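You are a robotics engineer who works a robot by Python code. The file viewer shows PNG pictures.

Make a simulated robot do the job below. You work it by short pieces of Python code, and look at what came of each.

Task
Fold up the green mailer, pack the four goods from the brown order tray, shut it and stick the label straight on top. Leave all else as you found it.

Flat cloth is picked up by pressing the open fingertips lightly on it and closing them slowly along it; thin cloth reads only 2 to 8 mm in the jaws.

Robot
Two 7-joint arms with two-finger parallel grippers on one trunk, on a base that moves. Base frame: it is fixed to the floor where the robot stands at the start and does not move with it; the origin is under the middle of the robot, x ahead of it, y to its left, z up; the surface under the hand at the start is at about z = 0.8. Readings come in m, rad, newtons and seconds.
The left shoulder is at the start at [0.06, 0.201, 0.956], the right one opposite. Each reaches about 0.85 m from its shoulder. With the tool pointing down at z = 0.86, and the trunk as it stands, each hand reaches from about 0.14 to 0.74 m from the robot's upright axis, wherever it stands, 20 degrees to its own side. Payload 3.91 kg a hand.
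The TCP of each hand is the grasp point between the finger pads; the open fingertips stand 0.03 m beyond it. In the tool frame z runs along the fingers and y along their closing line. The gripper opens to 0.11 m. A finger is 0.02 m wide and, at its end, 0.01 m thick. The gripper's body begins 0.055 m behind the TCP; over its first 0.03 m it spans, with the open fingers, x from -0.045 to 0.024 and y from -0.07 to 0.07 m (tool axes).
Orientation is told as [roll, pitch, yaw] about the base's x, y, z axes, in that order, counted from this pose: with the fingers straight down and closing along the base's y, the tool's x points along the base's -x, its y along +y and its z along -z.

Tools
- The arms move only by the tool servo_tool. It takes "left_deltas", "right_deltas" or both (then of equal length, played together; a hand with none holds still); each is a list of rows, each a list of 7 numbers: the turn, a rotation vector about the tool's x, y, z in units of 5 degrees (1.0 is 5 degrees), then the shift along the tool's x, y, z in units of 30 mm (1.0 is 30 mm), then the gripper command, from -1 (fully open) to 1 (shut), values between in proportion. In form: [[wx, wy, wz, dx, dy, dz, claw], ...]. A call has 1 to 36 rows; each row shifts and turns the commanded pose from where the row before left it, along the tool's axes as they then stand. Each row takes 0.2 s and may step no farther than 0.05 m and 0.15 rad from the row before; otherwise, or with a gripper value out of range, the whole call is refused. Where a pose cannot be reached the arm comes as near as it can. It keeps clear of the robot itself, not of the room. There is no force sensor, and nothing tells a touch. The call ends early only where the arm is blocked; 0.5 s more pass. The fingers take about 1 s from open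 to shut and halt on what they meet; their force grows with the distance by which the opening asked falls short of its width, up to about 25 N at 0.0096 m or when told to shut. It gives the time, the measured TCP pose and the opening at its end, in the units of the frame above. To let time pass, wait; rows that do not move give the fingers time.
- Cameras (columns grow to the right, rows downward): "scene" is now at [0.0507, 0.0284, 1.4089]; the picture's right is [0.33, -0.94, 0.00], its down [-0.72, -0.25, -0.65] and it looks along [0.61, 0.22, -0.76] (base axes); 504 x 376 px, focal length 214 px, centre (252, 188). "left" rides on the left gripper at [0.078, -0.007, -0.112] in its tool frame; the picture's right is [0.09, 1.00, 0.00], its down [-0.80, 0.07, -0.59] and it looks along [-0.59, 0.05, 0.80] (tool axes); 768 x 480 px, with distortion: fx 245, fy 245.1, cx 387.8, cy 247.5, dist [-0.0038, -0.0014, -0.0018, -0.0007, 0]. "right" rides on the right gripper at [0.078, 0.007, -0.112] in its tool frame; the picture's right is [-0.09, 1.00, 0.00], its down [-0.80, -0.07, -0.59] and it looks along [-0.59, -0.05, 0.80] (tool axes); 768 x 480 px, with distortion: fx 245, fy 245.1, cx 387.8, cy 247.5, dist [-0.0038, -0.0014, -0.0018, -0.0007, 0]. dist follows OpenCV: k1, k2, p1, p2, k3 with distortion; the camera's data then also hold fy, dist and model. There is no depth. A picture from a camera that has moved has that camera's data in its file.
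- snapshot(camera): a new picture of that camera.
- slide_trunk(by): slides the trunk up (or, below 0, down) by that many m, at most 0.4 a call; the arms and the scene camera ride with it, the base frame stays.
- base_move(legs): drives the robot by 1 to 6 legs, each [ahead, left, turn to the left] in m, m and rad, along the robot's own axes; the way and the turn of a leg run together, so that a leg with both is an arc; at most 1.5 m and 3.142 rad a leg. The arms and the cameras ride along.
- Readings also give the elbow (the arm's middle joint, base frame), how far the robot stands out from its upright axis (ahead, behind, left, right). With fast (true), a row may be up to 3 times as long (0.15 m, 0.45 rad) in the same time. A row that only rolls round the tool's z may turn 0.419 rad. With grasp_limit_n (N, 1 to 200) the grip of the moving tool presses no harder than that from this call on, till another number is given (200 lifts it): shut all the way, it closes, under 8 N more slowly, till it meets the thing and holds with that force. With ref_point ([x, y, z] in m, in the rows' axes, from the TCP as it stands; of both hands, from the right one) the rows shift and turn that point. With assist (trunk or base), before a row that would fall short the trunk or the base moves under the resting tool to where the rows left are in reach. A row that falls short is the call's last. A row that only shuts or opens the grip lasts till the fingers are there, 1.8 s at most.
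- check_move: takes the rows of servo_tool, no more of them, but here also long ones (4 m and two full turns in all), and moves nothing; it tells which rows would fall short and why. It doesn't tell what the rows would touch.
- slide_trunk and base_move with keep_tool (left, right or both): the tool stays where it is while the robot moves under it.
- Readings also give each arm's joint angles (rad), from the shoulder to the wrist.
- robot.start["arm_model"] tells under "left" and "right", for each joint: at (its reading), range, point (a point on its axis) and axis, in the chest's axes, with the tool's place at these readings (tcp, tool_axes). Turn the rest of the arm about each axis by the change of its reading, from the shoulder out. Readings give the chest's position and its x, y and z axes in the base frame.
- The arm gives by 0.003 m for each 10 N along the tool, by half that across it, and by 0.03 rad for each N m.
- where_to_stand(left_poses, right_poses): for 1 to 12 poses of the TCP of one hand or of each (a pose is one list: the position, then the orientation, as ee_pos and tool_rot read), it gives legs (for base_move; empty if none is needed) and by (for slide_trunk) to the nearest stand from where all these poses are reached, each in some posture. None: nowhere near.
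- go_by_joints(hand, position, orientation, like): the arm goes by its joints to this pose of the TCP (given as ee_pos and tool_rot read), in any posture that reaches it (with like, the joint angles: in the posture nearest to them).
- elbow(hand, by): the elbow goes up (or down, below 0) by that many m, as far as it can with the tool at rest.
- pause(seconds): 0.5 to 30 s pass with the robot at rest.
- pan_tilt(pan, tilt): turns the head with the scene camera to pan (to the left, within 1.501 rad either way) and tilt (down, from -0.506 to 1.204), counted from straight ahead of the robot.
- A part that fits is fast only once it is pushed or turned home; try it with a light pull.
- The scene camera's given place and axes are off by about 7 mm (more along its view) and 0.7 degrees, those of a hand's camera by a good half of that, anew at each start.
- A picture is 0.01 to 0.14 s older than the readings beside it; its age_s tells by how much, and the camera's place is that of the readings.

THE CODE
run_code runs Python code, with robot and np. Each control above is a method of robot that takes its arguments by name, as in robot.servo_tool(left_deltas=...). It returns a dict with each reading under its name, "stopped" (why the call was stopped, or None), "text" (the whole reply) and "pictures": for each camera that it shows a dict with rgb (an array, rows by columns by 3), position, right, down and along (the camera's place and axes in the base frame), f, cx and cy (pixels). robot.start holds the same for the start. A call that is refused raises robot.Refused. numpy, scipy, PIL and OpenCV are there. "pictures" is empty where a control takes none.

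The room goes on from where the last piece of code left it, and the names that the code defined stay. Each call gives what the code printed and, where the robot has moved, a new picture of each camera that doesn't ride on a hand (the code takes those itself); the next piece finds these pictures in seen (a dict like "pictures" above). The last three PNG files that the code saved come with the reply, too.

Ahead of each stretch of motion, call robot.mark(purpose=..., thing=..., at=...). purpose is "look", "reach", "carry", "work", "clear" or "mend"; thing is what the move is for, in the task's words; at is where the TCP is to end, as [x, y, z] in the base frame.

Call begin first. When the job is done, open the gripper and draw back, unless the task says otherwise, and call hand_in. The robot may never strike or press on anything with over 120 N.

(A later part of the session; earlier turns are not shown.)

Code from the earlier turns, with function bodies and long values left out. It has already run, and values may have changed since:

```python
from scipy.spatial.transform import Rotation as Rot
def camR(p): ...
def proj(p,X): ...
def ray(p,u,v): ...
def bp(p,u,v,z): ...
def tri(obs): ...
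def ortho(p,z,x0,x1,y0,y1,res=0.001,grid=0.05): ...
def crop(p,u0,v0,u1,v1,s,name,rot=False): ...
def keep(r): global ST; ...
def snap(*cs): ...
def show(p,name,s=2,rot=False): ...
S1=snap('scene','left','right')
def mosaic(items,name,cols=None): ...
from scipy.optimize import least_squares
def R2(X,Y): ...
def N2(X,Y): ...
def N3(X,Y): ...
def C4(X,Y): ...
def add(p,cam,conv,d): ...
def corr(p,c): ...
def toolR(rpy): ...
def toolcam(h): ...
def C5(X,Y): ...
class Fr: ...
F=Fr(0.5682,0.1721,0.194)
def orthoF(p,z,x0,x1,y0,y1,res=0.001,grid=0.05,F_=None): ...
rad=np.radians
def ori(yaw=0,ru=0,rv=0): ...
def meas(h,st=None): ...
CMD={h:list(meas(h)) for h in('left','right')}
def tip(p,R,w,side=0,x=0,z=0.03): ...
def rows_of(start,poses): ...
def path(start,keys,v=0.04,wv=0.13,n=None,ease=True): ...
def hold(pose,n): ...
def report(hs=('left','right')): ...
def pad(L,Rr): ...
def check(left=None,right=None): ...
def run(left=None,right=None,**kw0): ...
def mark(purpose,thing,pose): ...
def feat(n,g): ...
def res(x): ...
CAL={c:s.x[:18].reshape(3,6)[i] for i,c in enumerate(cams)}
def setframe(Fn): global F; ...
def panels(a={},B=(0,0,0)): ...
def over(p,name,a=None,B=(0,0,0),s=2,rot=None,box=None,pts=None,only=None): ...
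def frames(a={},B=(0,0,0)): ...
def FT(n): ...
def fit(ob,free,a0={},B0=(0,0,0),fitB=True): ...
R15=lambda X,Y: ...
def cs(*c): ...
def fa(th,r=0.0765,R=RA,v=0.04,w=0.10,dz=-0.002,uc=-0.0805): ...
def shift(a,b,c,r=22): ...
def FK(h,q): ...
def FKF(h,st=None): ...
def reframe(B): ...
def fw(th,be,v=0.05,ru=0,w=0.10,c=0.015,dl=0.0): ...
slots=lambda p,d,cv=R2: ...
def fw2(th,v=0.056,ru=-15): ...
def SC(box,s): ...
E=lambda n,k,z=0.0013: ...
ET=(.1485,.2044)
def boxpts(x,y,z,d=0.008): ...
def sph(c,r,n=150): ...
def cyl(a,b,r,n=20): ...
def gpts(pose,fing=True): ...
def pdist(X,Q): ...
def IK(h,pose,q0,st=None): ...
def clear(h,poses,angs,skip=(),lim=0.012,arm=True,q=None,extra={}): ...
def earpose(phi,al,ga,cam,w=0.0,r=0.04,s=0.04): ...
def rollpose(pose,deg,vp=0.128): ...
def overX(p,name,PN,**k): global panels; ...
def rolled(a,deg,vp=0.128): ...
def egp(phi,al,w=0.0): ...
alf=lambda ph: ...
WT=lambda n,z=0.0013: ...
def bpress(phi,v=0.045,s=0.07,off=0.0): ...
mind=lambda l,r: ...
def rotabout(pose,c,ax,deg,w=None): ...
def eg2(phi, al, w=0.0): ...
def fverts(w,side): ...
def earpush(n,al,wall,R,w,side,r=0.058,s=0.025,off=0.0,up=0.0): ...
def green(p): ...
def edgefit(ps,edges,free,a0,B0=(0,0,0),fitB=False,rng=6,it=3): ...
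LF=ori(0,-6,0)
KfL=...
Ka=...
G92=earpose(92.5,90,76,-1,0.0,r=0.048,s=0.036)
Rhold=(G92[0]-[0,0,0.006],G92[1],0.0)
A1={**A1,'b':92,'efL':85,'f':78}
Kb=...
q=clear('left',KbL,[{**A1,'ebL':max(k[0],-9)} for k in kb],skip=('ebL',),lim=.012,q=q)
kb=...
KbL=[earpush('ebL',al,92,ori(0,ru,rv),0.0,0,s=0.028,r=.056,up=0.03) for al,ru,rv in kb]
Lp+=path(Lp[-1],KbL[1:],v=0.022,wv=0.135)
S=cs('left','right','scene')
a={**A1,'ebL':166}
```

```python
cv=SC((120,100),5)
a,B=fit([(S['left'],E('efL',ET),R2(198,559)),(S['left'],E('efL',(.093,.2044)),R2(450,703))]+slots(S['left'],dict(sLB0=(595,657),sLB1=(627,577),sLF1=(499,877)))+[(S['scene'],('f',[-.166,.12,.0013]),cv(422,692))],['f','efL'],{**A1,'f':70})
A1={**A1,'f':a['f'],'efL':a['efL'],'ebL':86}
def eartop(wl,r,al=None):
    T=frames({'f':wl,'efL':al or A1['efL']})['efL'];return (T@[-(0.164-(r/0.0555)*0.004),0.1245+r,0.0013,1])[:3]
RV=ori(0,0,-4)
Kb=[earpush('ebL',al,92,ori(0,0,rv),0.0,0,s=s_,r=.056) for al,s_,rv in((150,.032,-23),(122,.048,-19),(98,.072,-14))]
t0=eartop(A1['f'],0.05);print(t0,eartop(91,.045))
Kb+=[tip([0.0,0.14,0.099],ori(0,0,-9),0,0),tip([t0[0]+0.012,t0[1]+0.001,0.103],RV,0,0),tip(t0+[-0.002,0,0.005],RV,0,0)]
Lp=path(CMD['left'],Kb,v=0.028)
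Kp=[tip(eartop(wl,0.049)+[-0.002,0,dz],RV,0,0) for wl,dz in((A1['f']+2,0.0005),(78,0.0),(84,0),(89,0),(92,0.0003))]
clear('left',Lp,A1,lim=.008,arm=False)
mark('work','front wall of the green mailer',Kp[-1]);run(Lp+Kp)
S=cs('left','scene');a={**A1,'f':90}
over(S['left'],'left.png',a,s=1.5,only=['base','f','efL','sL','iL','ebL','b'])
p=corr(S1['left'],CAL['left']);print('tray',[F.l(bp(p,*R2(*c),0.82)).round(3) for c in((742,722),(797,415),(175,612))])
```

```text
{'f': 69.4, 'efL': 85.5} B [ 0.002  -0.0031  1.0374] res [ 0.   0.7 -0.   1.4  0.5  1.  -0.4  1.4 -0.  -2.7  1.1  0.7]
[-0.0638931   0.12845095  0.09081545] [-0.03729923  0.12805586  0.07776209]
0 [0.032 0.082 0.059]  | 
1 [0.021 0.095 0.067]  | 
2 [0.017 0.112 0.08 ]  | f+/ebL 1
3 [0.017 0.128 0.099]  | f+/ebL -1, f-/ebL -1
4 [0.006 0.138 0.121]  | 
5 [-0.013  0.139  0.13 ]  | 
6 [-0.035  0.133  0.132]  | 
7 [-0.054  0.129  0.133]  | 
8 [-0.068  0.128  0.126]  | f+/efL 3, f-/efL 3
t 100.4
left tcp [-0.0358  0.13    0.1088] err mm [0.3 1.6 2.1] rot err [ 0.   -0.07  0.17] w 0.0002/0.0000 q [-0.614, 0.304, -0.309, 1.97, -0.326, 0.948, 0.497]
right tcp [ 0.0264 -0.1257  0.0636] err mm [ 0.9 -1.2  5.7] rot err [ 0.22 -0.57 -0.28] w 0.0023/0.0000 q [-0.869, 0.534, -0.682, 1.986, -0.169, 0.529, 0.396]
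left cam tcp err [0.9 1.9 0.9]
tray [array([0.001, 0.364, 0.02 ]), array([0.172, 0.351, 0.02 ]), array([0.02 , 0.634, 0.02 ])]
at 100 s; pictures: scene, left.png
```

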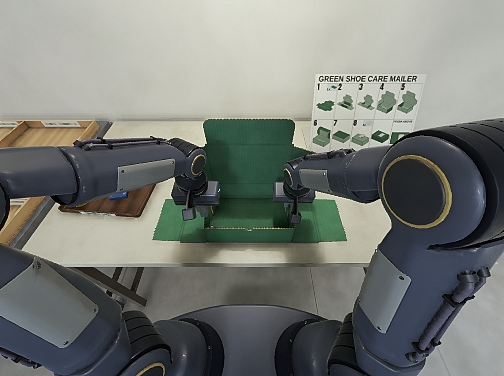

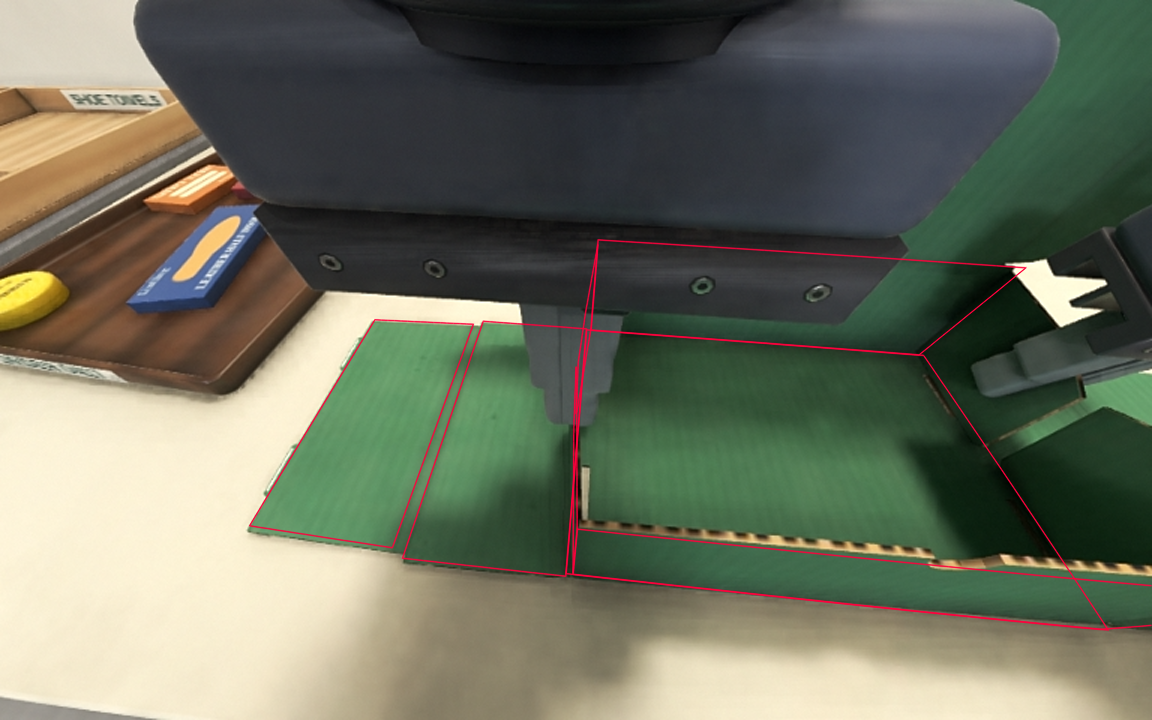

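```python
print(F.l(tri([(p,*R2(746,720)),(S['left'],*R15(222,386))])[0]))
A1={**A1,'f':83,'b':88,'efL':86}
RS=ori(0,-38,0)
c=CMD['left'];Lpre=tip([0.0,0.322,0.02],RS,0,0)
Lp=path(c,[(c[0]+[-0.008,0.006,0.022],c[1],0),tip([-0.02,0.22,0.105],ori(0,-18,-2),0,0),tip([-0.003,0.315,0.07],ori(0,-34,0),0,0),Lpre],v=0.035)
G88=earpose(88.5,90,76,-1,0.0,r=0.048,s=0.036);Rh=(G88[0]-[0,0,0.002],G88[1],0.0)
Rp=hold(CMD['right'],2)+path(CMD['right'],[Rh],n=2)+hold(Rh,2)+[rollpose(Rh,d,-0.128) for d in(1,3,5,6.3)]
print(len(Lp),len(Rp))
PN=rolled({**A1,'sR':6.3},6.3,-0.128)
clear('left',Lp[-6:],A1,lim=.015,extra={'x'+k:v for k,v in PN.items() if k in('iL','sL')})
mark('reach','side wall of the green mailer',Lpre);run(Lp,Rp)
S=cs('left','scene');overX(S['left'],'left.png',PN,s=1.5);overX(S['scene'],'scene.png',PN,s=5,box=(120,100,380,280))
```

```text
[0.00120506 0.36352397 0.01192567]
11 10
0 [-0.014  0.268  0.128] q [-0.04  0.25 -0.35  1.76  0.15  1.16 -0.37] | 
1 [-0.009  0.302  0.117] q [ 0.12  0.31 -0.32  1.67  0.23  1.23 -0.52] | 
2 [-0.005  0.325  0.103] q [ 0.25  0.38 -0.28  1.6   0.29  1.29 -0.62] | 
3 [-0.002  0.334  0.088] q [ 0.33  0.43 -0.24  1.57  0.33  1.31 -0.68] | 
4 [-0.001  0.339  0.066] q [ 0.39  0.48 -0.21  1.56  0.34  1.29 -0.72] | 
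5 [-0.     0.34   0.044] q [ 0.44  0.53 -0.18  1.56  0.36  1.27 -0.76] | f+/table 14
t 103.1
left tcp [0.0002 0.3413 0.0444] err mm [0.2 0.9 0.8] rot err [ 0.07 -0.11  0.  ] w 0.0002/0.0000 q [0.262, 0.552, -0.443, 1.571, 0.485, 1.307, -0.864]
right tcp [ 0.0304 -0.131   0.068 ] err mm [0.4 0.7 2.2] rot err [-0.55 -0.68 -0.22] w 0.0023/0.0000 q [-0.709, 0.482, -0.572, 1.944, -0.063, 0.6, 0.246]
left cam tcp err [-0.9  0.7 -1.2]
at 103 s; pictures: scene, left.png, scene.png
```

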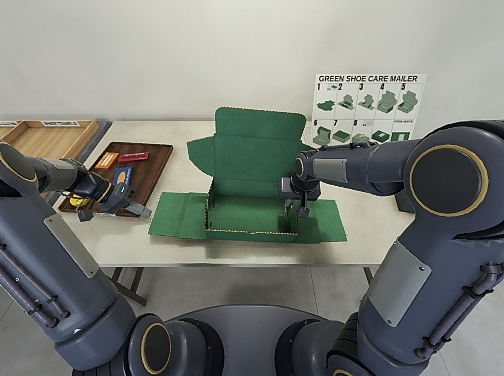

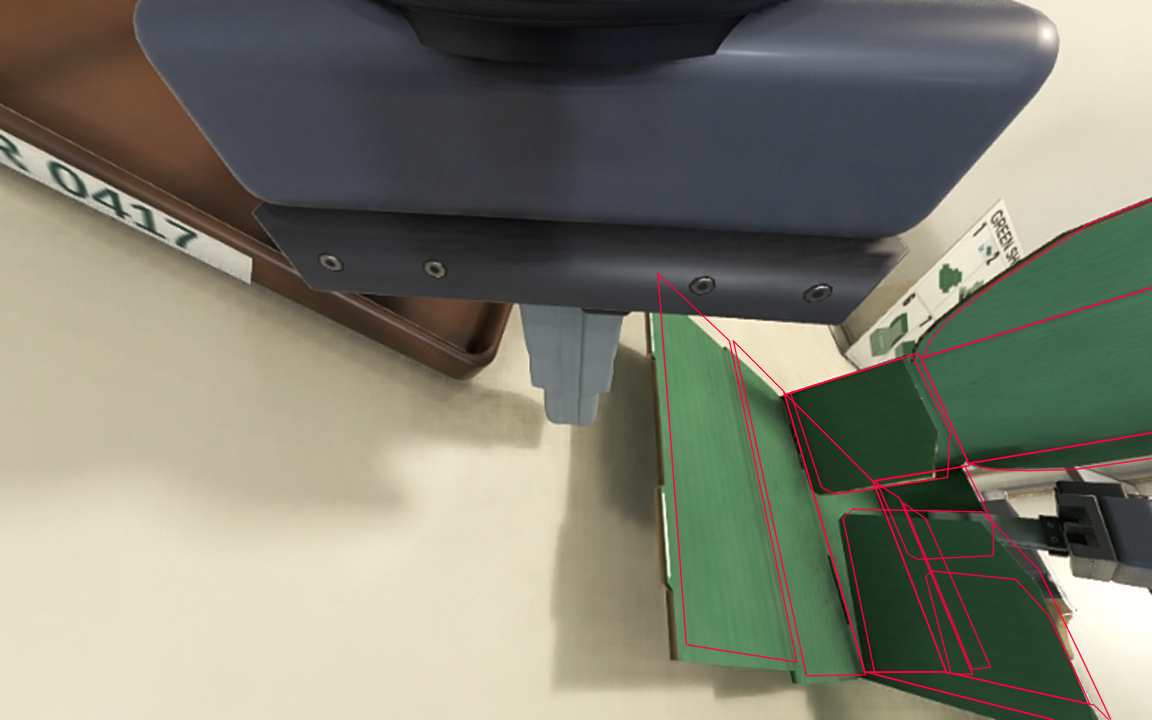

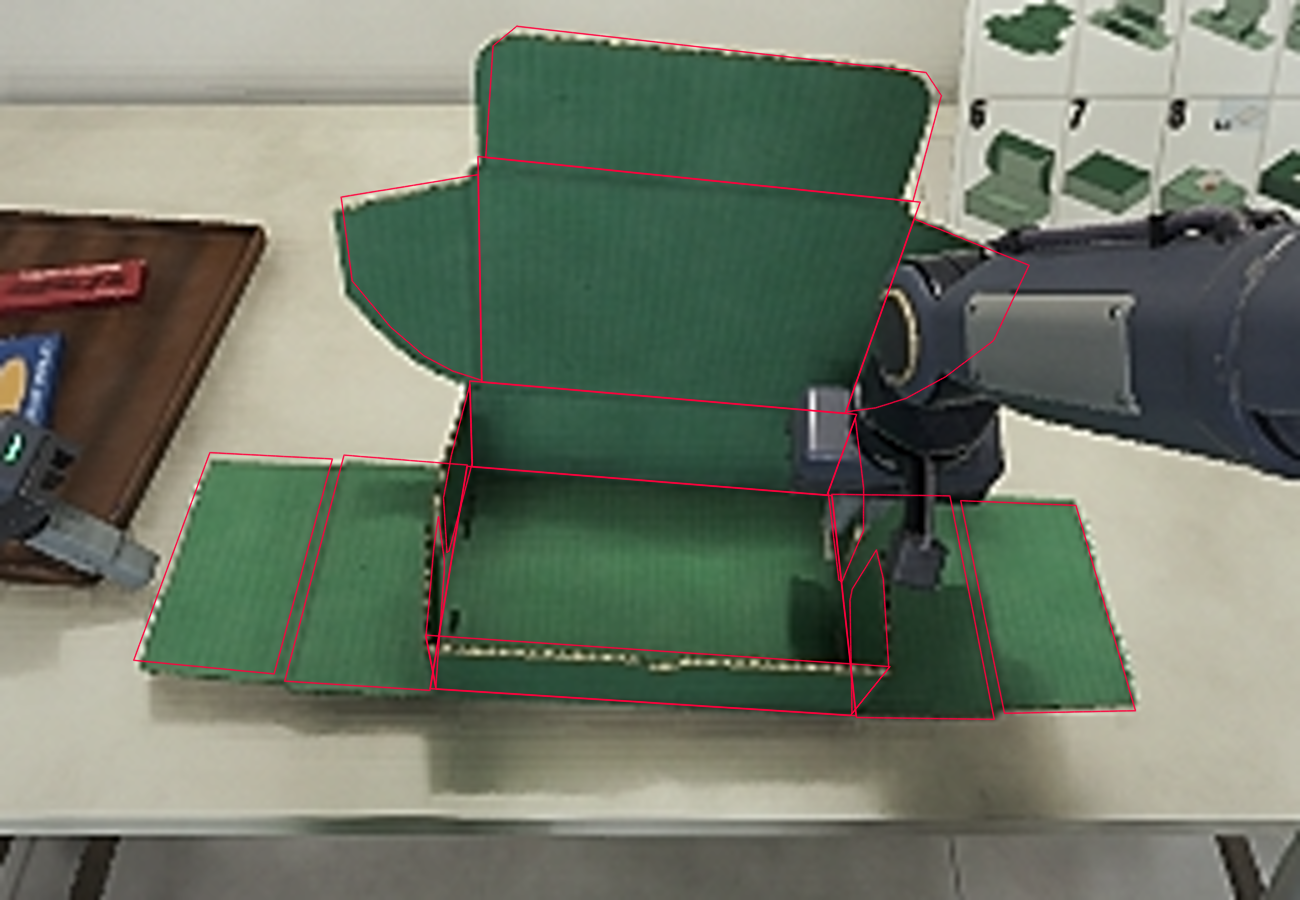

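```python
def sidepush(sd,th,psi,lam,w,d=0.06,u=0.03,rv=-10,off=0.0):
    "inner finger B bears on the outer face of the inner wall; sd=+1 left, -1 right"
    n='L' if sd>0 else 'R';T=frames({'s'+n:th,'i'+n:psi})['i'+n];R=ori(0,-sd*lam,rv)
    c=(T@[u,sd*(0.2185+d),0.0013,1])[:3];N=T[:3,2]
    V=fverts(w,-sd)@R.T;p=c-V.mean(0)
    return (p-N*(((V+p-c)@N).max()+0.0015+off),R,w)
def sideedge(sd,th,lam,u=0.0,rv=0,c=0.016):
    "back of the shut fingers under the flap's edge"
    n='L' if sd>0 else 'R';T=frames({'s'+n:th})['i'+n];R=ori(0,-sd*lam,rv)
    e=(T@[u,sd*0.2988,-0.0002,1])[:3];return (e-R@np.array([0,-sd*0.0095,0.03-c]),R,0.0)
Lin=tip([0.0,0.298,0.018],RS,0,0)
Lp=path(CMD['left'],[Lin],v=0.012)
n0=len(Lp)
K=[sideedge(1,14,38),sideedge(1,22,38),sideedge(1,32,38,0.004,-2),sideedge(1,42,38,0.01,-4),sideedge(1,50,38,0.015,-6,c=0.018)]
K2=[sidepush(1,60,0,38,0.0,d=0.062,u=0.02,rv=-8),sidepush(1,72,0,40,0.02,d=0.06,u=0.028),sidepush(1,83,0,43,0.05,d=0.06),sidepush(1,90,3,45,0.075,d=0.06),sidepush(1,90,16,45,0.085,d=0.06)]
print([k[0].round(3) for k in [Lin]+K+K2])
Lp+=path(Lin,K[:1],n=4)+path(K[0],K[1:]+K2,v=0.025)
Rp=hold(CMD['right'],n0)+[rollpose(Rh,d,-0.128) for d in(5,3,1,0)]+[(Rh[0]-[0,0,0.002],Rh[1],0.0)]
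As=[{**A1,'sL':t,'iL':s_} for t,s_ in((14,0),(22,0),(32,0),(42,0),(50,0),(60,0),(72,0),(83,0),(90,3),(90,16))]
clear('left',K+K2,As,skip=('iL',),lim=.012)
mark('work','side wall of the green mailer',Lp[-1]);run(Lp,Rp)
S=cs('left','right','scene');over(S['left'],'left.png',As[-1],s=1.5);over(S['right'],'right.png',As[-1],s=1.5);over(S['scene'],'scene.png',As[-1],s=5,box=(120,100,380,280))
```

```text
[array([0.   , 0.316, 0.042]), array([0.   , 0.31 , 0.046]), array([0.   , 0.303, 0.069]), array([0.004, 0.29 , 0.096]), array([0.009, 0.272, 0.12 ]), array([0.014, 0.254, 0.135]), array([0.016, 0.231, 0.151]), array([0.023, 0.211, 0.156]), array([0.025, 0.194, 0.151]), array([0.025, 0.181, 0.143]), array([0.025, 0.17 , 0.138])]
0 [0.    0.31  0.046] q [ 0.24  0.52 -0.38  1.64  0.47  1.24 -0.8 ] | 
1 [0.    0.303 0.069] q [ 0.23  0.47 -0.34  1.64  0.43  1.27 -0.73] | 
2 [0.004 0.29  0.096] q [ 0.22  0.4  -0.29  1.66  0.42  1.26 -0.66] | 
3 [0.009 0.272 0.12 ] q [ 0.2   0.34 -0.24  1.67  0.42  1.24 -0.58] | 
4 [0.014 0.254 0.135] q [ 0.17  0.3  -0.2   1.7   0.42  1.19 -0.52] | 
5 [0.016 0.231 0.151] q [ 0.14  0.26 -0.15  1.73  0.42  1.15 -0.45] | 
6 [0.023 0.211 0.156] q [ 0.13  0.25 -0.11  1.76  0.46  1.09 -0.43] | 
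7 [0.025 0.194 0.151] q [ 0.15  0.27 -0.08  1.78  0.52  1.07 -0.45] | 
8 [0.025 0.181 0.143] q [ 0.16  0.29 -0.06  1.81  0.56  1.04 -0.48] | 
9 [0.025 0.17  0.138] q [ 0.15  0.3  -0.05  1.83  0.57  1.   -0.47] | 
t 107.2
left tcp [0.0273 0.1693 0.1403] err mm [ 2.5 -0.3  1.8] rot err [-0.06  0.06 -0.01] w 0.0846/0.0850 q [-0.058, 0.307, -0.291, 1.827, 0.648, 1.04, -0.529]
right tcp [ 0.0316 -0.1247  0.0675] err mm [ 1.6 -0.2  3.7] rot err [ 0.28 -1.02 -0.22] w 0.0023/0.0000 q [-0.819, 0.538, -0.639, 1.925, -0.141, 0.63, 0.356]
left cam tcp err [ 2.4  1.4 -0.3]
right cam tcp err [-1.  -1.2  1. ]
at 107 s; pictures: scene, left.png, right.png, scene.png
```

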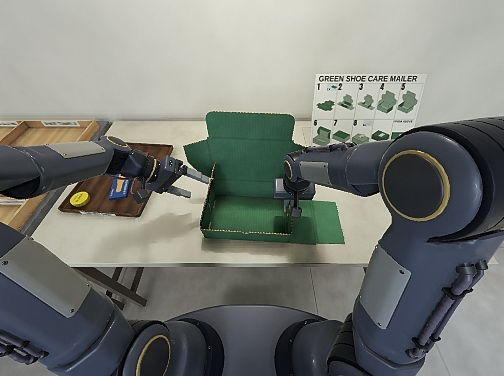

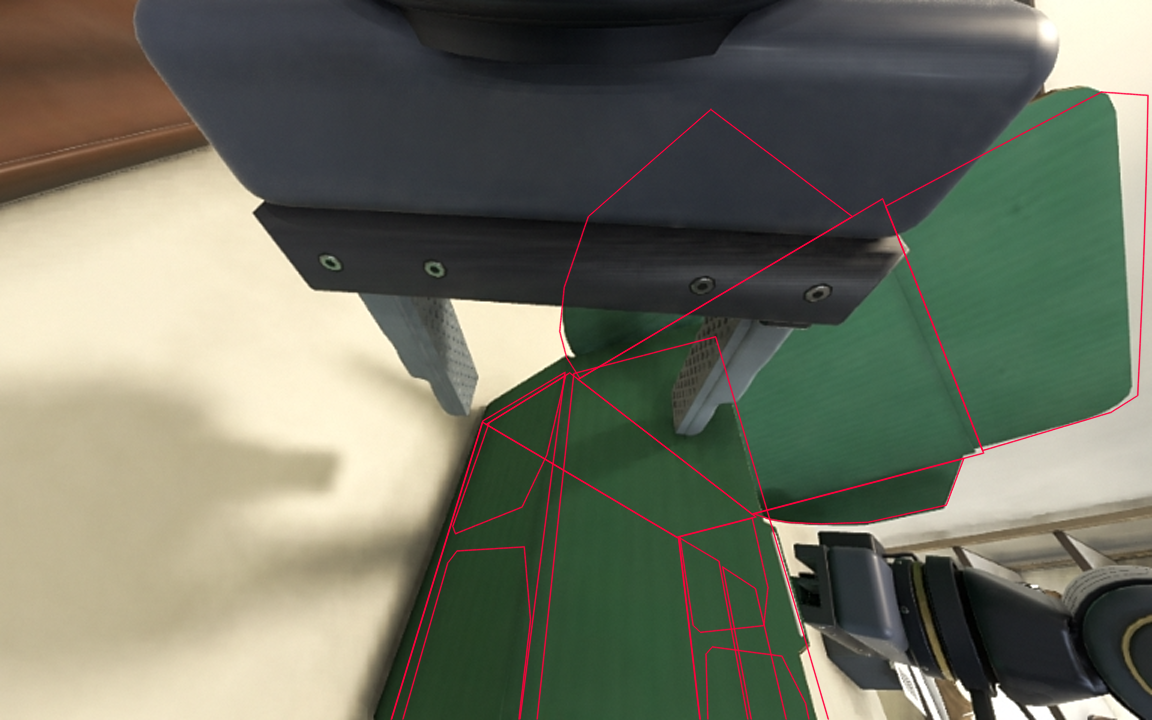

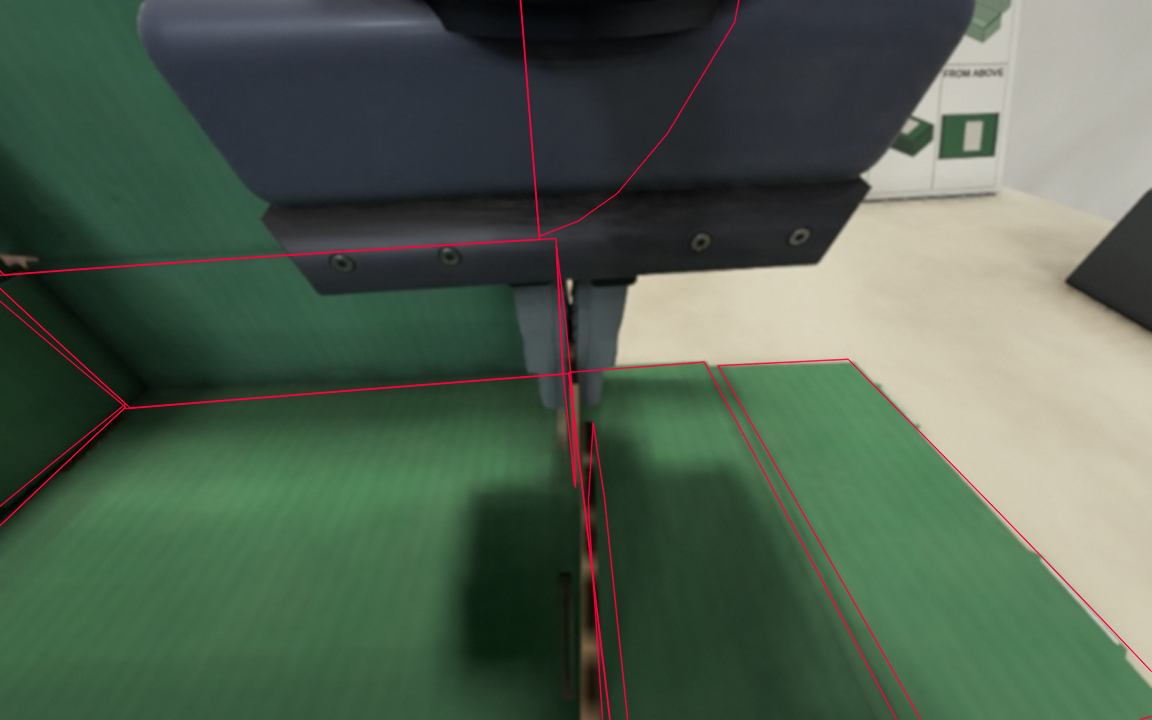

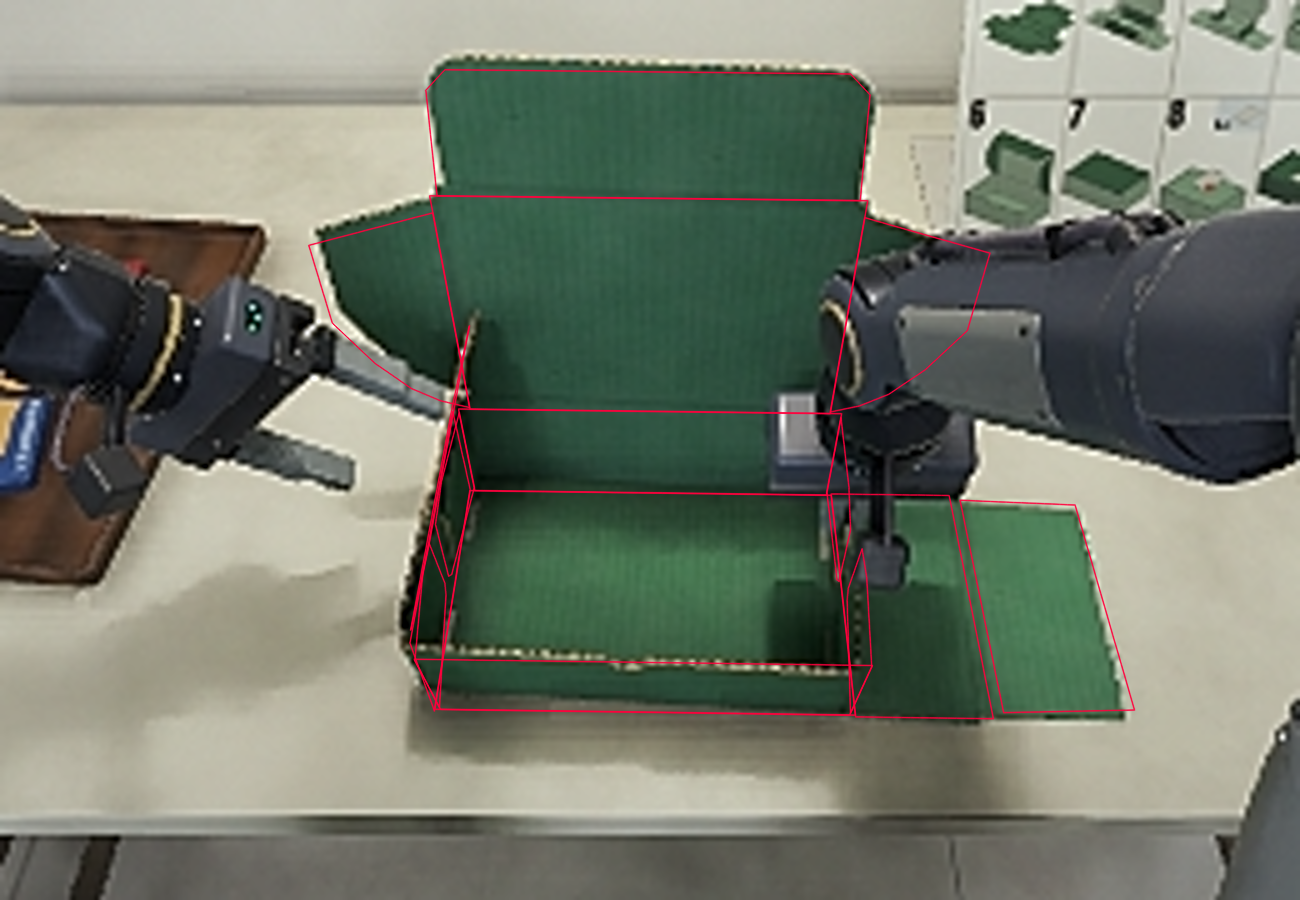

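```python
_frames=frames
def frames(a={},B=(0,0,0)):
    o=_frames(a,B)
    if a.get('roll',0):
        T0=o['base'];R=Rot.from_euler('x',rad(a['roll'])).as_matrix();c=np.array([0,-0.128*np.sign(a.get('rs',1)),0]);A=np.eye(4);A[:3,:3]=R;A[:3,3]=c-R@c
        M=T0@A@np.linalg.inv(T0);o={k:M@v for k,v in o.items()}
    return o
POLY={k:np.c_[v[:,:2],np.full(len(v),0.0013)] for k,v in panels({}).items()}
def panels(a={},B=(0,0,0)):
    T=frames(a,B);return {k:v@T[k][:3,:3].T+T[k][:3,3] for k,v in POLY.items()}
cv=SC((120,100),5)
ob=[(S['scene'],('iR',[-.0776,-.2988,.003]),cv(1123,718)),(S['scene'],('iR',[.0776,-.2988,.003]),cv(1076,505)),(S['scene'],('f',[-.166,-.1245,.0013]),cv(856,673)),(S['scene'],WT('L'),cv(315,233)),
 (S['scene'],('f',[-.156,0,.0013]),cv(626,668)),(S['scene'],('iL',[.0776,.2988,.0013]),cv(477,314)),
 (S['left'],('sL',[.0846,.2115,0.0]),R15(566,357)),(S['left'],('sL',[.0846,.128,0.0]),R15(485,407)),(S['left'],('lid',[.333,-.117,.003]),R15(975,452)),(S['left'],('wR',[.299,-.19,.003]),R15(945,506)),
 (S['right'],('iR',[.0776,-.2988,.003]),R15(851,360)),(S['right'],'sRF1',R15(566,573))]
a,B=fit(ob,['f','b','sL','iL','roll','sR'],{**As[-1],'roll':0.5})
over(S['left'],'left.png',a,B,s=1.5);over(S['right'],'right.png',a,B,s=1.5);over(S['scene'],'scene.png',a,B,s=5,box=(120,100,380,280))
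```

```text
{'f': 77.9, 'b': 87.6, 'sL': 90.0, 'iL': 18.2, 'roll': 0.0, 'sR': -0.1} B [ 0.0074  0.003  -1.9281] res [ 0.8 -1.  -0.   0.4  1.   0.   0.1 -1.   1.2  0.  -0.   0.   0.3 -0.3 -0.4  0.1 -3.4  2.1 -0.6  1.1 -0.3 -0.4  0.6  0.1]
at 107 s; pictures: left.png, right.png, scene.png
```

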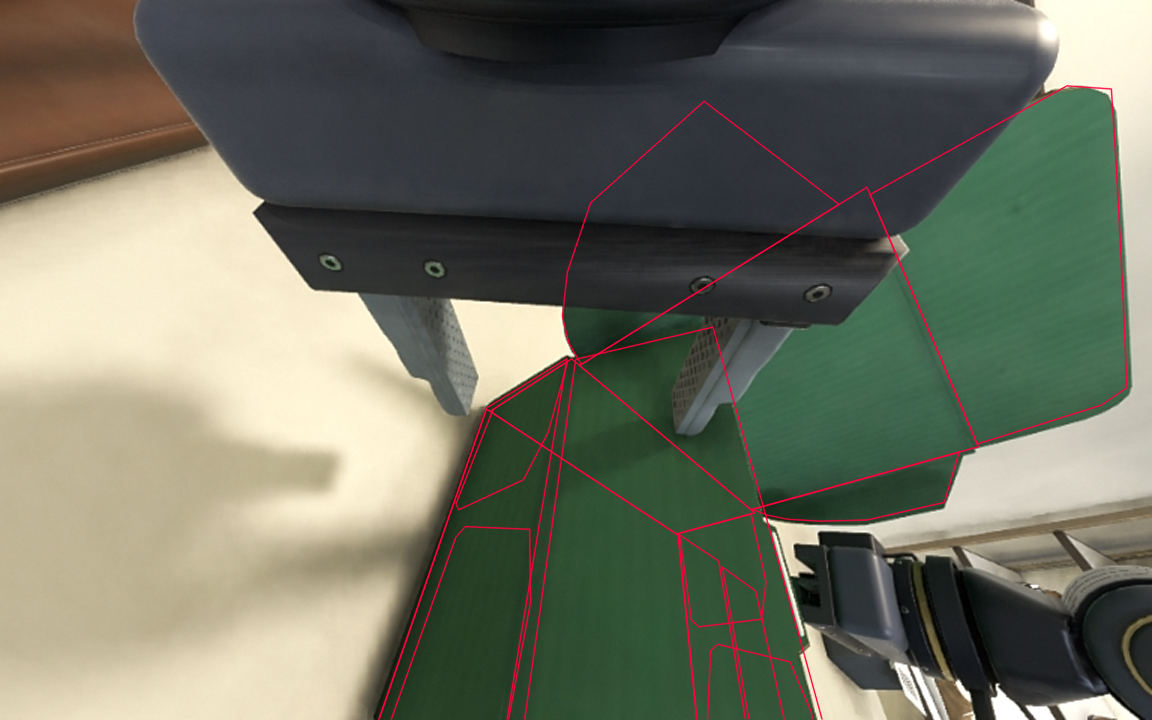

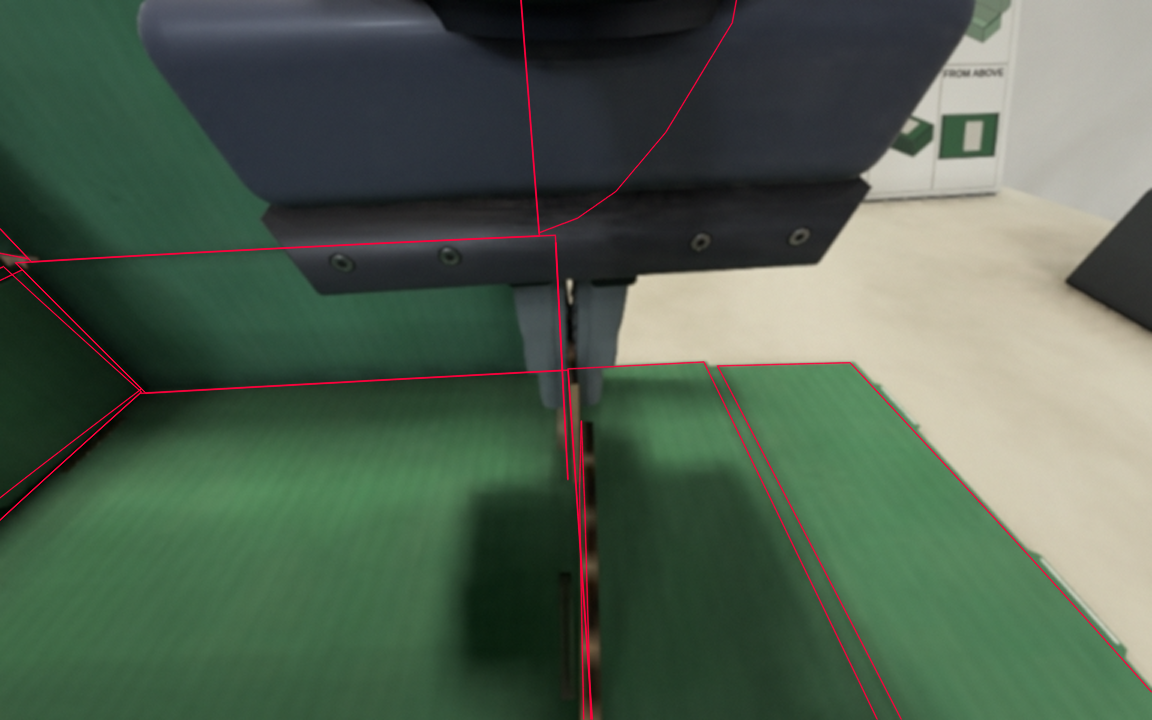

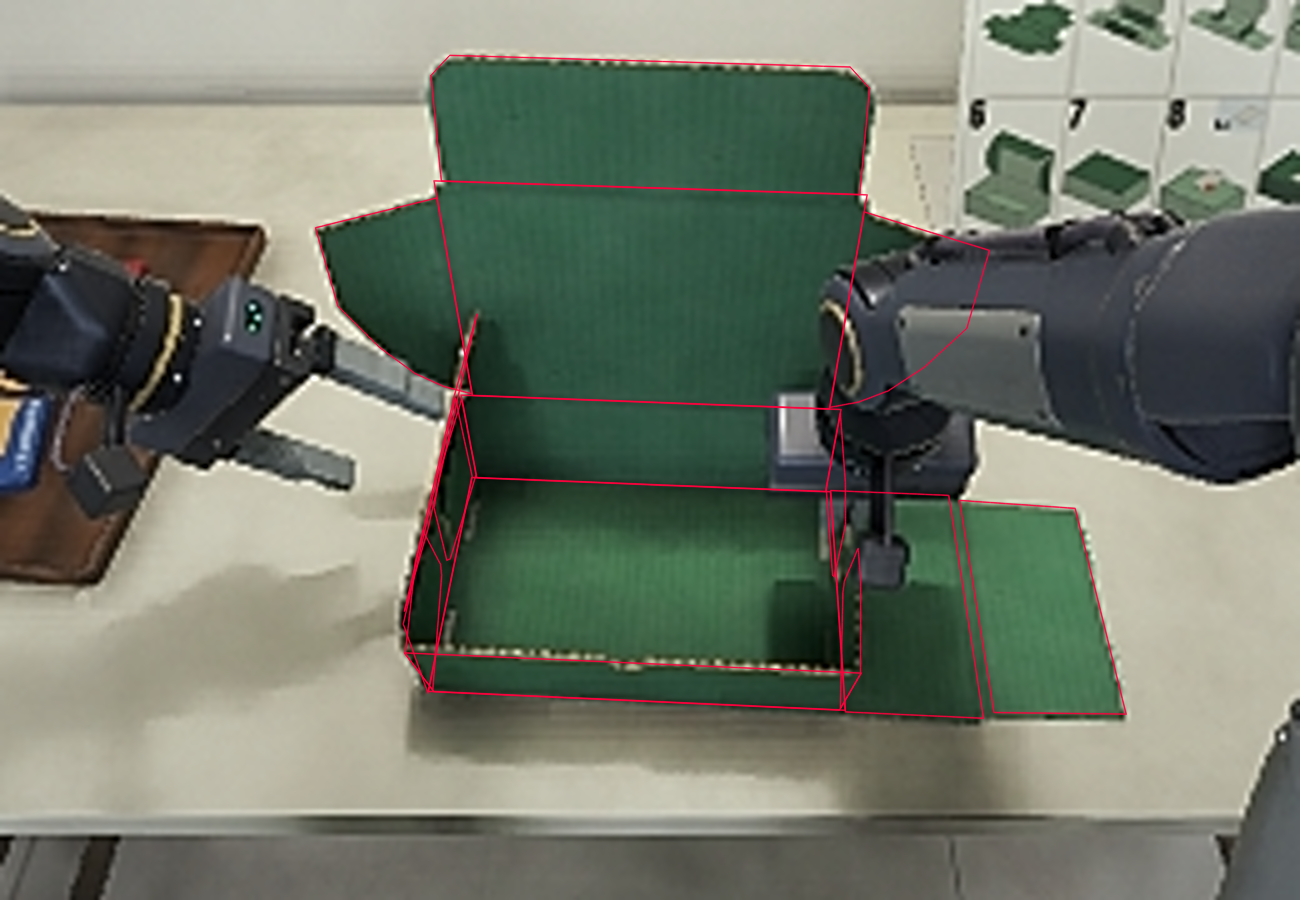

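```python
reframe(B);A1={**A1,'f':78,'b':87.6,'ebL':90,'efL':90}
u0=(CMD['left'][0]+CMD['left'][1][:,2]*0.03)[0];print(u0)
def sidepush2(sd,psi,d,zA,gap=0.001,u=0.02,rv=-10):
    "B on the inner wall, A's pad edge just outside the side wall at height zA"
    def f(x):
        p,R,w=sidepush(sd,90,psi,x[0],x[1]/1000,d,u,rv);A=p+R@[0,sd*w/2,0.03];return [(sd*A[1]-0.1295-gap)*1000,(A[2]-zA)*1000]
    x=least_squares(f,[25,50]).x;print(psi,x.round(1));return sidepush(sd,90,psi,x[0],x[1]/1000,d,u,rv)
K=[sidepush(1,90,30,45,0.087,d=0.058,u=u0),sidepush(1,90,46,45,0.087,d=0.055,u=u0),sidepush2(1,62,0.052,0.058,0.008,u0),sidepush2(1,78,0.049,0.056,0.003,u0),sidepush2(1,94,0.047,0.054,0.001,u0),sidepush2(1,110,0.047,0.051,0.001,u0)]
As=[{**A1,'sL':90,'iL':s_} for s_ in(30,46,62,78,94,110)]
clear('left',K,As,skip=('iL','sL'),lim=.012)
Lp=path(CMD['left'],K,v=0.013,wv=0.08);print(len(Lp))
mark('work','inner wall of the green mailer',Lp[-1]);run(Lp)
S=cs('left','right','scene');over(S['left'],'left.png',As[-1],s=1.5);over(S['right'],'right.png',As[-1],s=1.5);over(S['scene'],'scene.png',As[-1],s=5,box=(120,100,380,280))
```

```text
frame [0.5058 0.1635 0.7997] 0.1473 in F0 [-0.0619  0.0036  0.    ]
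0.017703437277356418
62 [47.2 79.1]
78 [41.6 70.1]
94 [34.7 62.2]
110 [26.7 56.4]
0 [0.012 0.156 0.131] q [-0.04  0.34 -0.24  1.83  0.64  1.02 -0.55] | 
1 [0.012 0.143 0.119] q [-0.03  0.36 -0.2   1.86  0.66  0.97 -0.56] | 
2 [0.012 0.132 0.107] q [ 0.01  0.39 -0.16  1.88  0.71  0.94 -0.61] | f+/ebL 10
3 [0.012 0.126 0.101] q [-0.05  0.38 -0.16  1.89  0.62  0.86 -0.51] | f+/ebL 5
4 [0.012 0.122 0.096] q [-0.14  0.37 -0.18  1.9   0.48  0.79 -0.37] | f+/ebL 4
5 [0.012 0.119 0.09 ] q [-0.25  0.38 -0.23  1.9   0.3   0.73 -0.19] | f+/ebL 4
11
t 109.6
left tcp [0.0136 0.1184 0.0941] err mm [ 1.1 -0.2  4. ] rot err [-0.45 -0.28  0.08] w 0.0551/0.0564 q [-0.346, 0.375, -0.344, 1.909, 0.37, 0.742, -0.255]
right tcp [ 0.0284 -0.1267  0.0674] err mm [ 1.5 -0.   3.6] rot err [ 0.2  -1.02 -0.13] w 0.0023/0.0000 q [-0.82, 0.541, -0.639, 1.923, -0.143, 0.63, 0.356]
left cam tcp err [-0.4  1.8  1.1]
right cam tcp err [-1.  -1.1  0.9]
at 110 s; pictures: scene, left.png, right.png, scene.png
```

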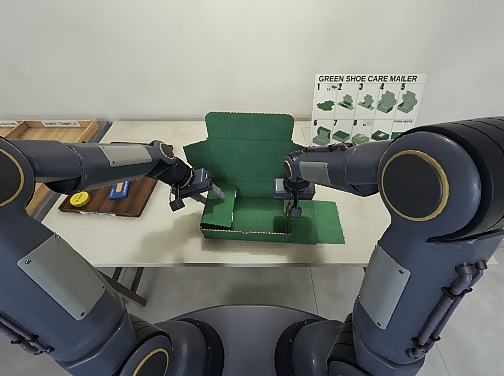

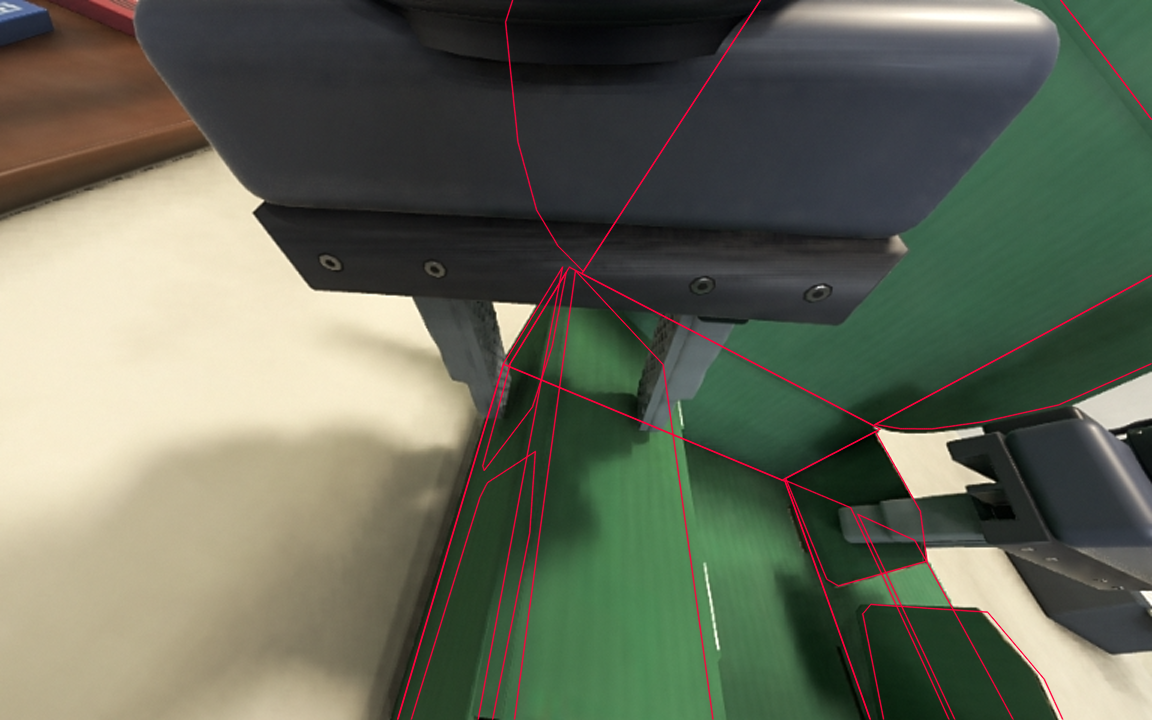

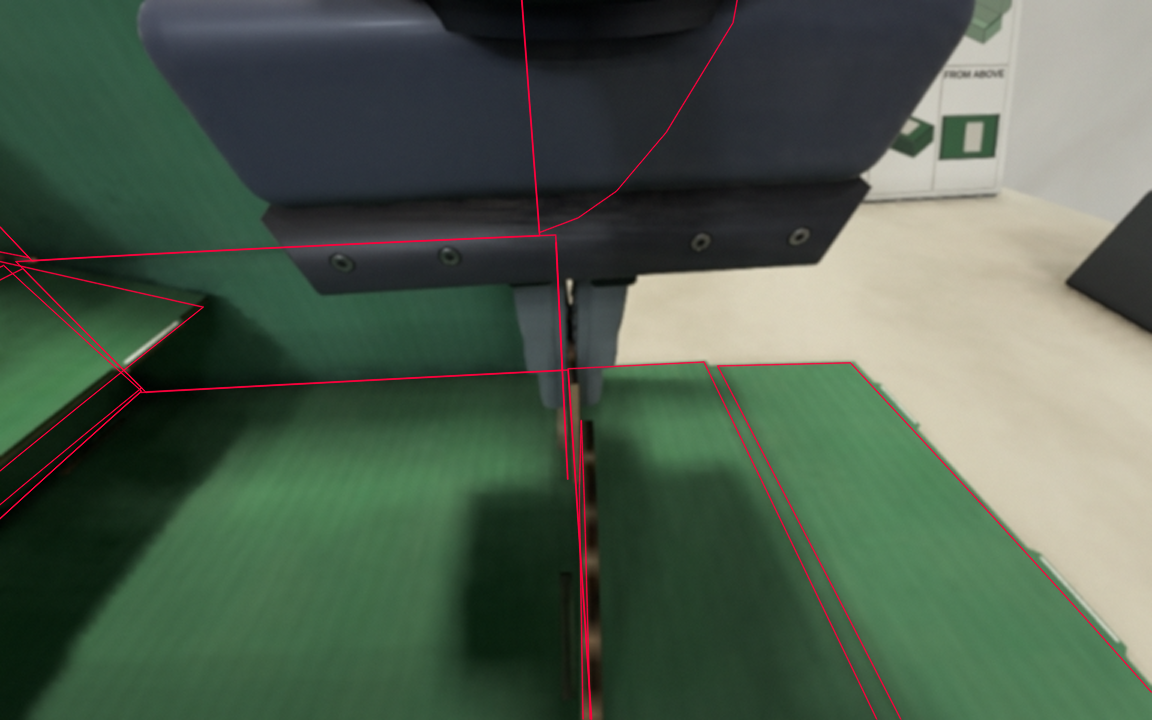

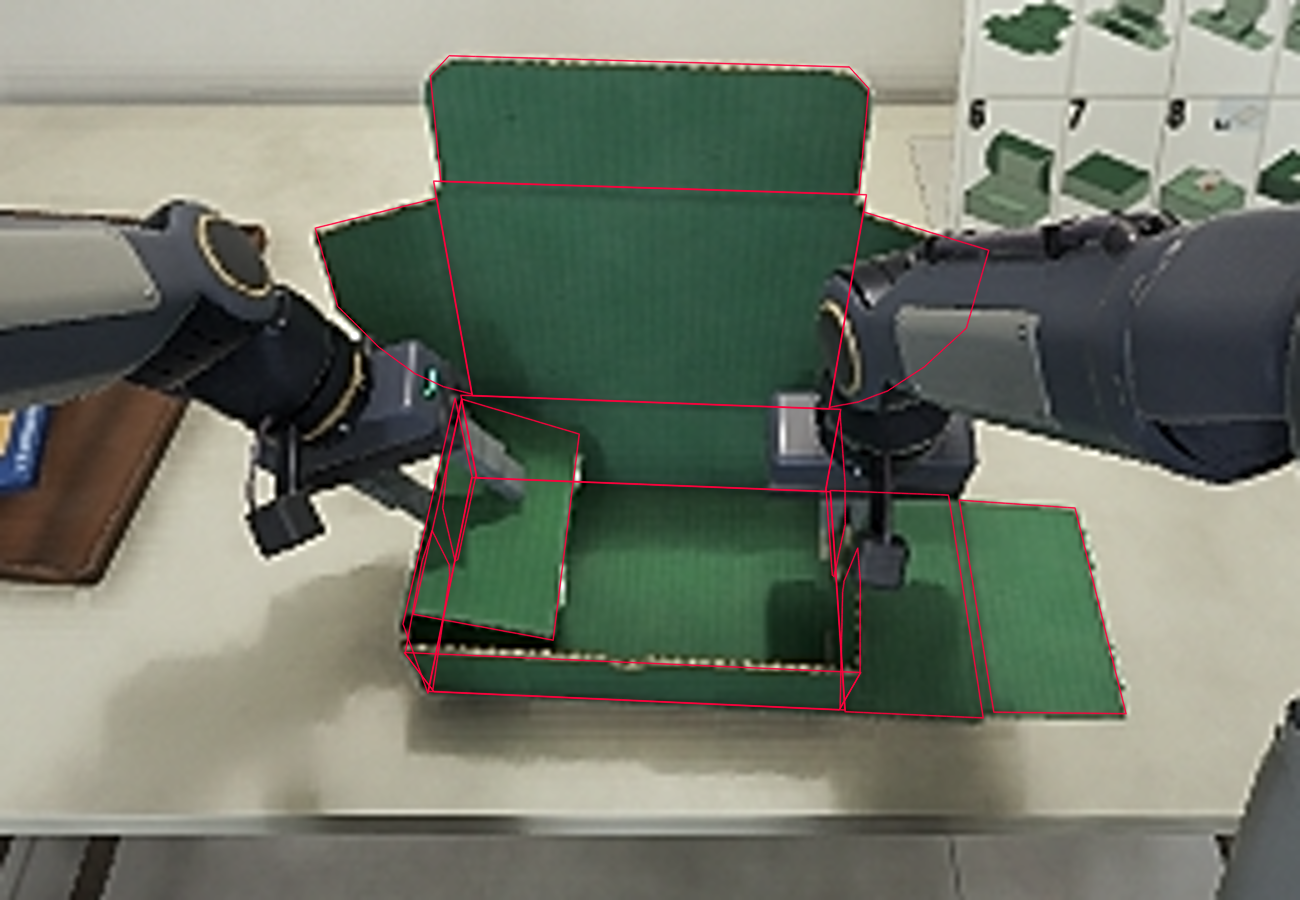

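```python
Lp=[sidepush2(1,ps,d,zA,0.001,u0) for ps,d,zA in((119,.048,.049),(128,.049,.046),(137,.05,.043),(146,.051,.04),(154,.052,.036),(162,.054,.033),(169,.055,.031),(175,.056,.029))]
Lfin=tip([u0,0.1245,0.027],ori(0,0,-10),0.0,0)
Lp+=[(Lfin[0],Lfin[1],0.008),Lfin]
mark('work','inner wall of the green mailer',Lfin);run(Lp)
print(ST['text'])
S=cs('left','right','scene');a={**A1,'sL':90,'iL':180,'f':83}
over(S['left'],'left.png',None,s=2);crop(S['right'],560,80,768,330,5,'right.png',True);over(S['scene'],'scene.png',None,s=7,box=(170,140,300,260))
```

```text
119 [21.8 53.1]
128 [17.9 49.3]
137 [14.2 44.7]
146 [10.7 39.2]
154 [ 9.6 33.8]
162 [ 6.2 27.7]
169 [ 3.7 21.6]
175 [ 2.4 15.9]
t 112.1
left tcp [0.0115 0.1169 0.0788] err mm [-1.  -7.6 22.3] rot err [-1.8  -0.71 -0.29] w 0.0285/0.0000 q [-0.789, 0.515, -0.642, 1.89, -0.061, 0.712, 0.195]
right tcp [ 0.0275 -0.1279  0.0677] err mm [ 0.6 -1.3  3.9] rot err [ 0.22 -1.47  0.21] w 0.0023/0.0000 q [-0.815, 0.545, -0.635, 1.923, -0.143, 0.621, 0.351]
time: 112.1
left_ee_pos: [0.5, 0.2808, 0.8785]
left_tool_rot: [-0.032, -0.187, 0.148]
left_width: 0.0285
left_joint angles: [-0.789, 0.515, -0.642, 1.89, -0.061, 0.712, 0.195]
left_elbow: [0.2186, 0.2947, 1.2754]
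right_ee_pos: [0.5518, 0.041, 0.8674]
right_tool_rot: [0.003, -0.244, 0.184]
right_width: 0.0023
right_joint angles: [-0.815, 0.545, -0.635, 1.923, -0.143, 0.621, 0.351]
right_elbow: [0.2965, -0.0712, 1.2665]
left joints allow a turn about the tool's z of: [3.84, -3.84]
trunk travel left (down, up): [-0.4, 0.19]
robot x, y, heading: [0.0831, 0.0726, 0.193]
stands out: [0.485, 0.287, 0.298, 0.3]
chest position: [0.0818, 0.0703, 0.9565]
chest axes: [[0.9817, 0.1904, 0.0014], [-0.1904, 0.9817, 0.0015], [-0.0011, -0.0018, 1.0]]
head pan, tilt: [0.002, 0.864]
left cam tcp err [-0.6 -3.4 18.1]
right cam tcp err [-1.9 -2.5 -0.2]
at 112 s; pictures: scene, left.png, right.png, scene.png
```

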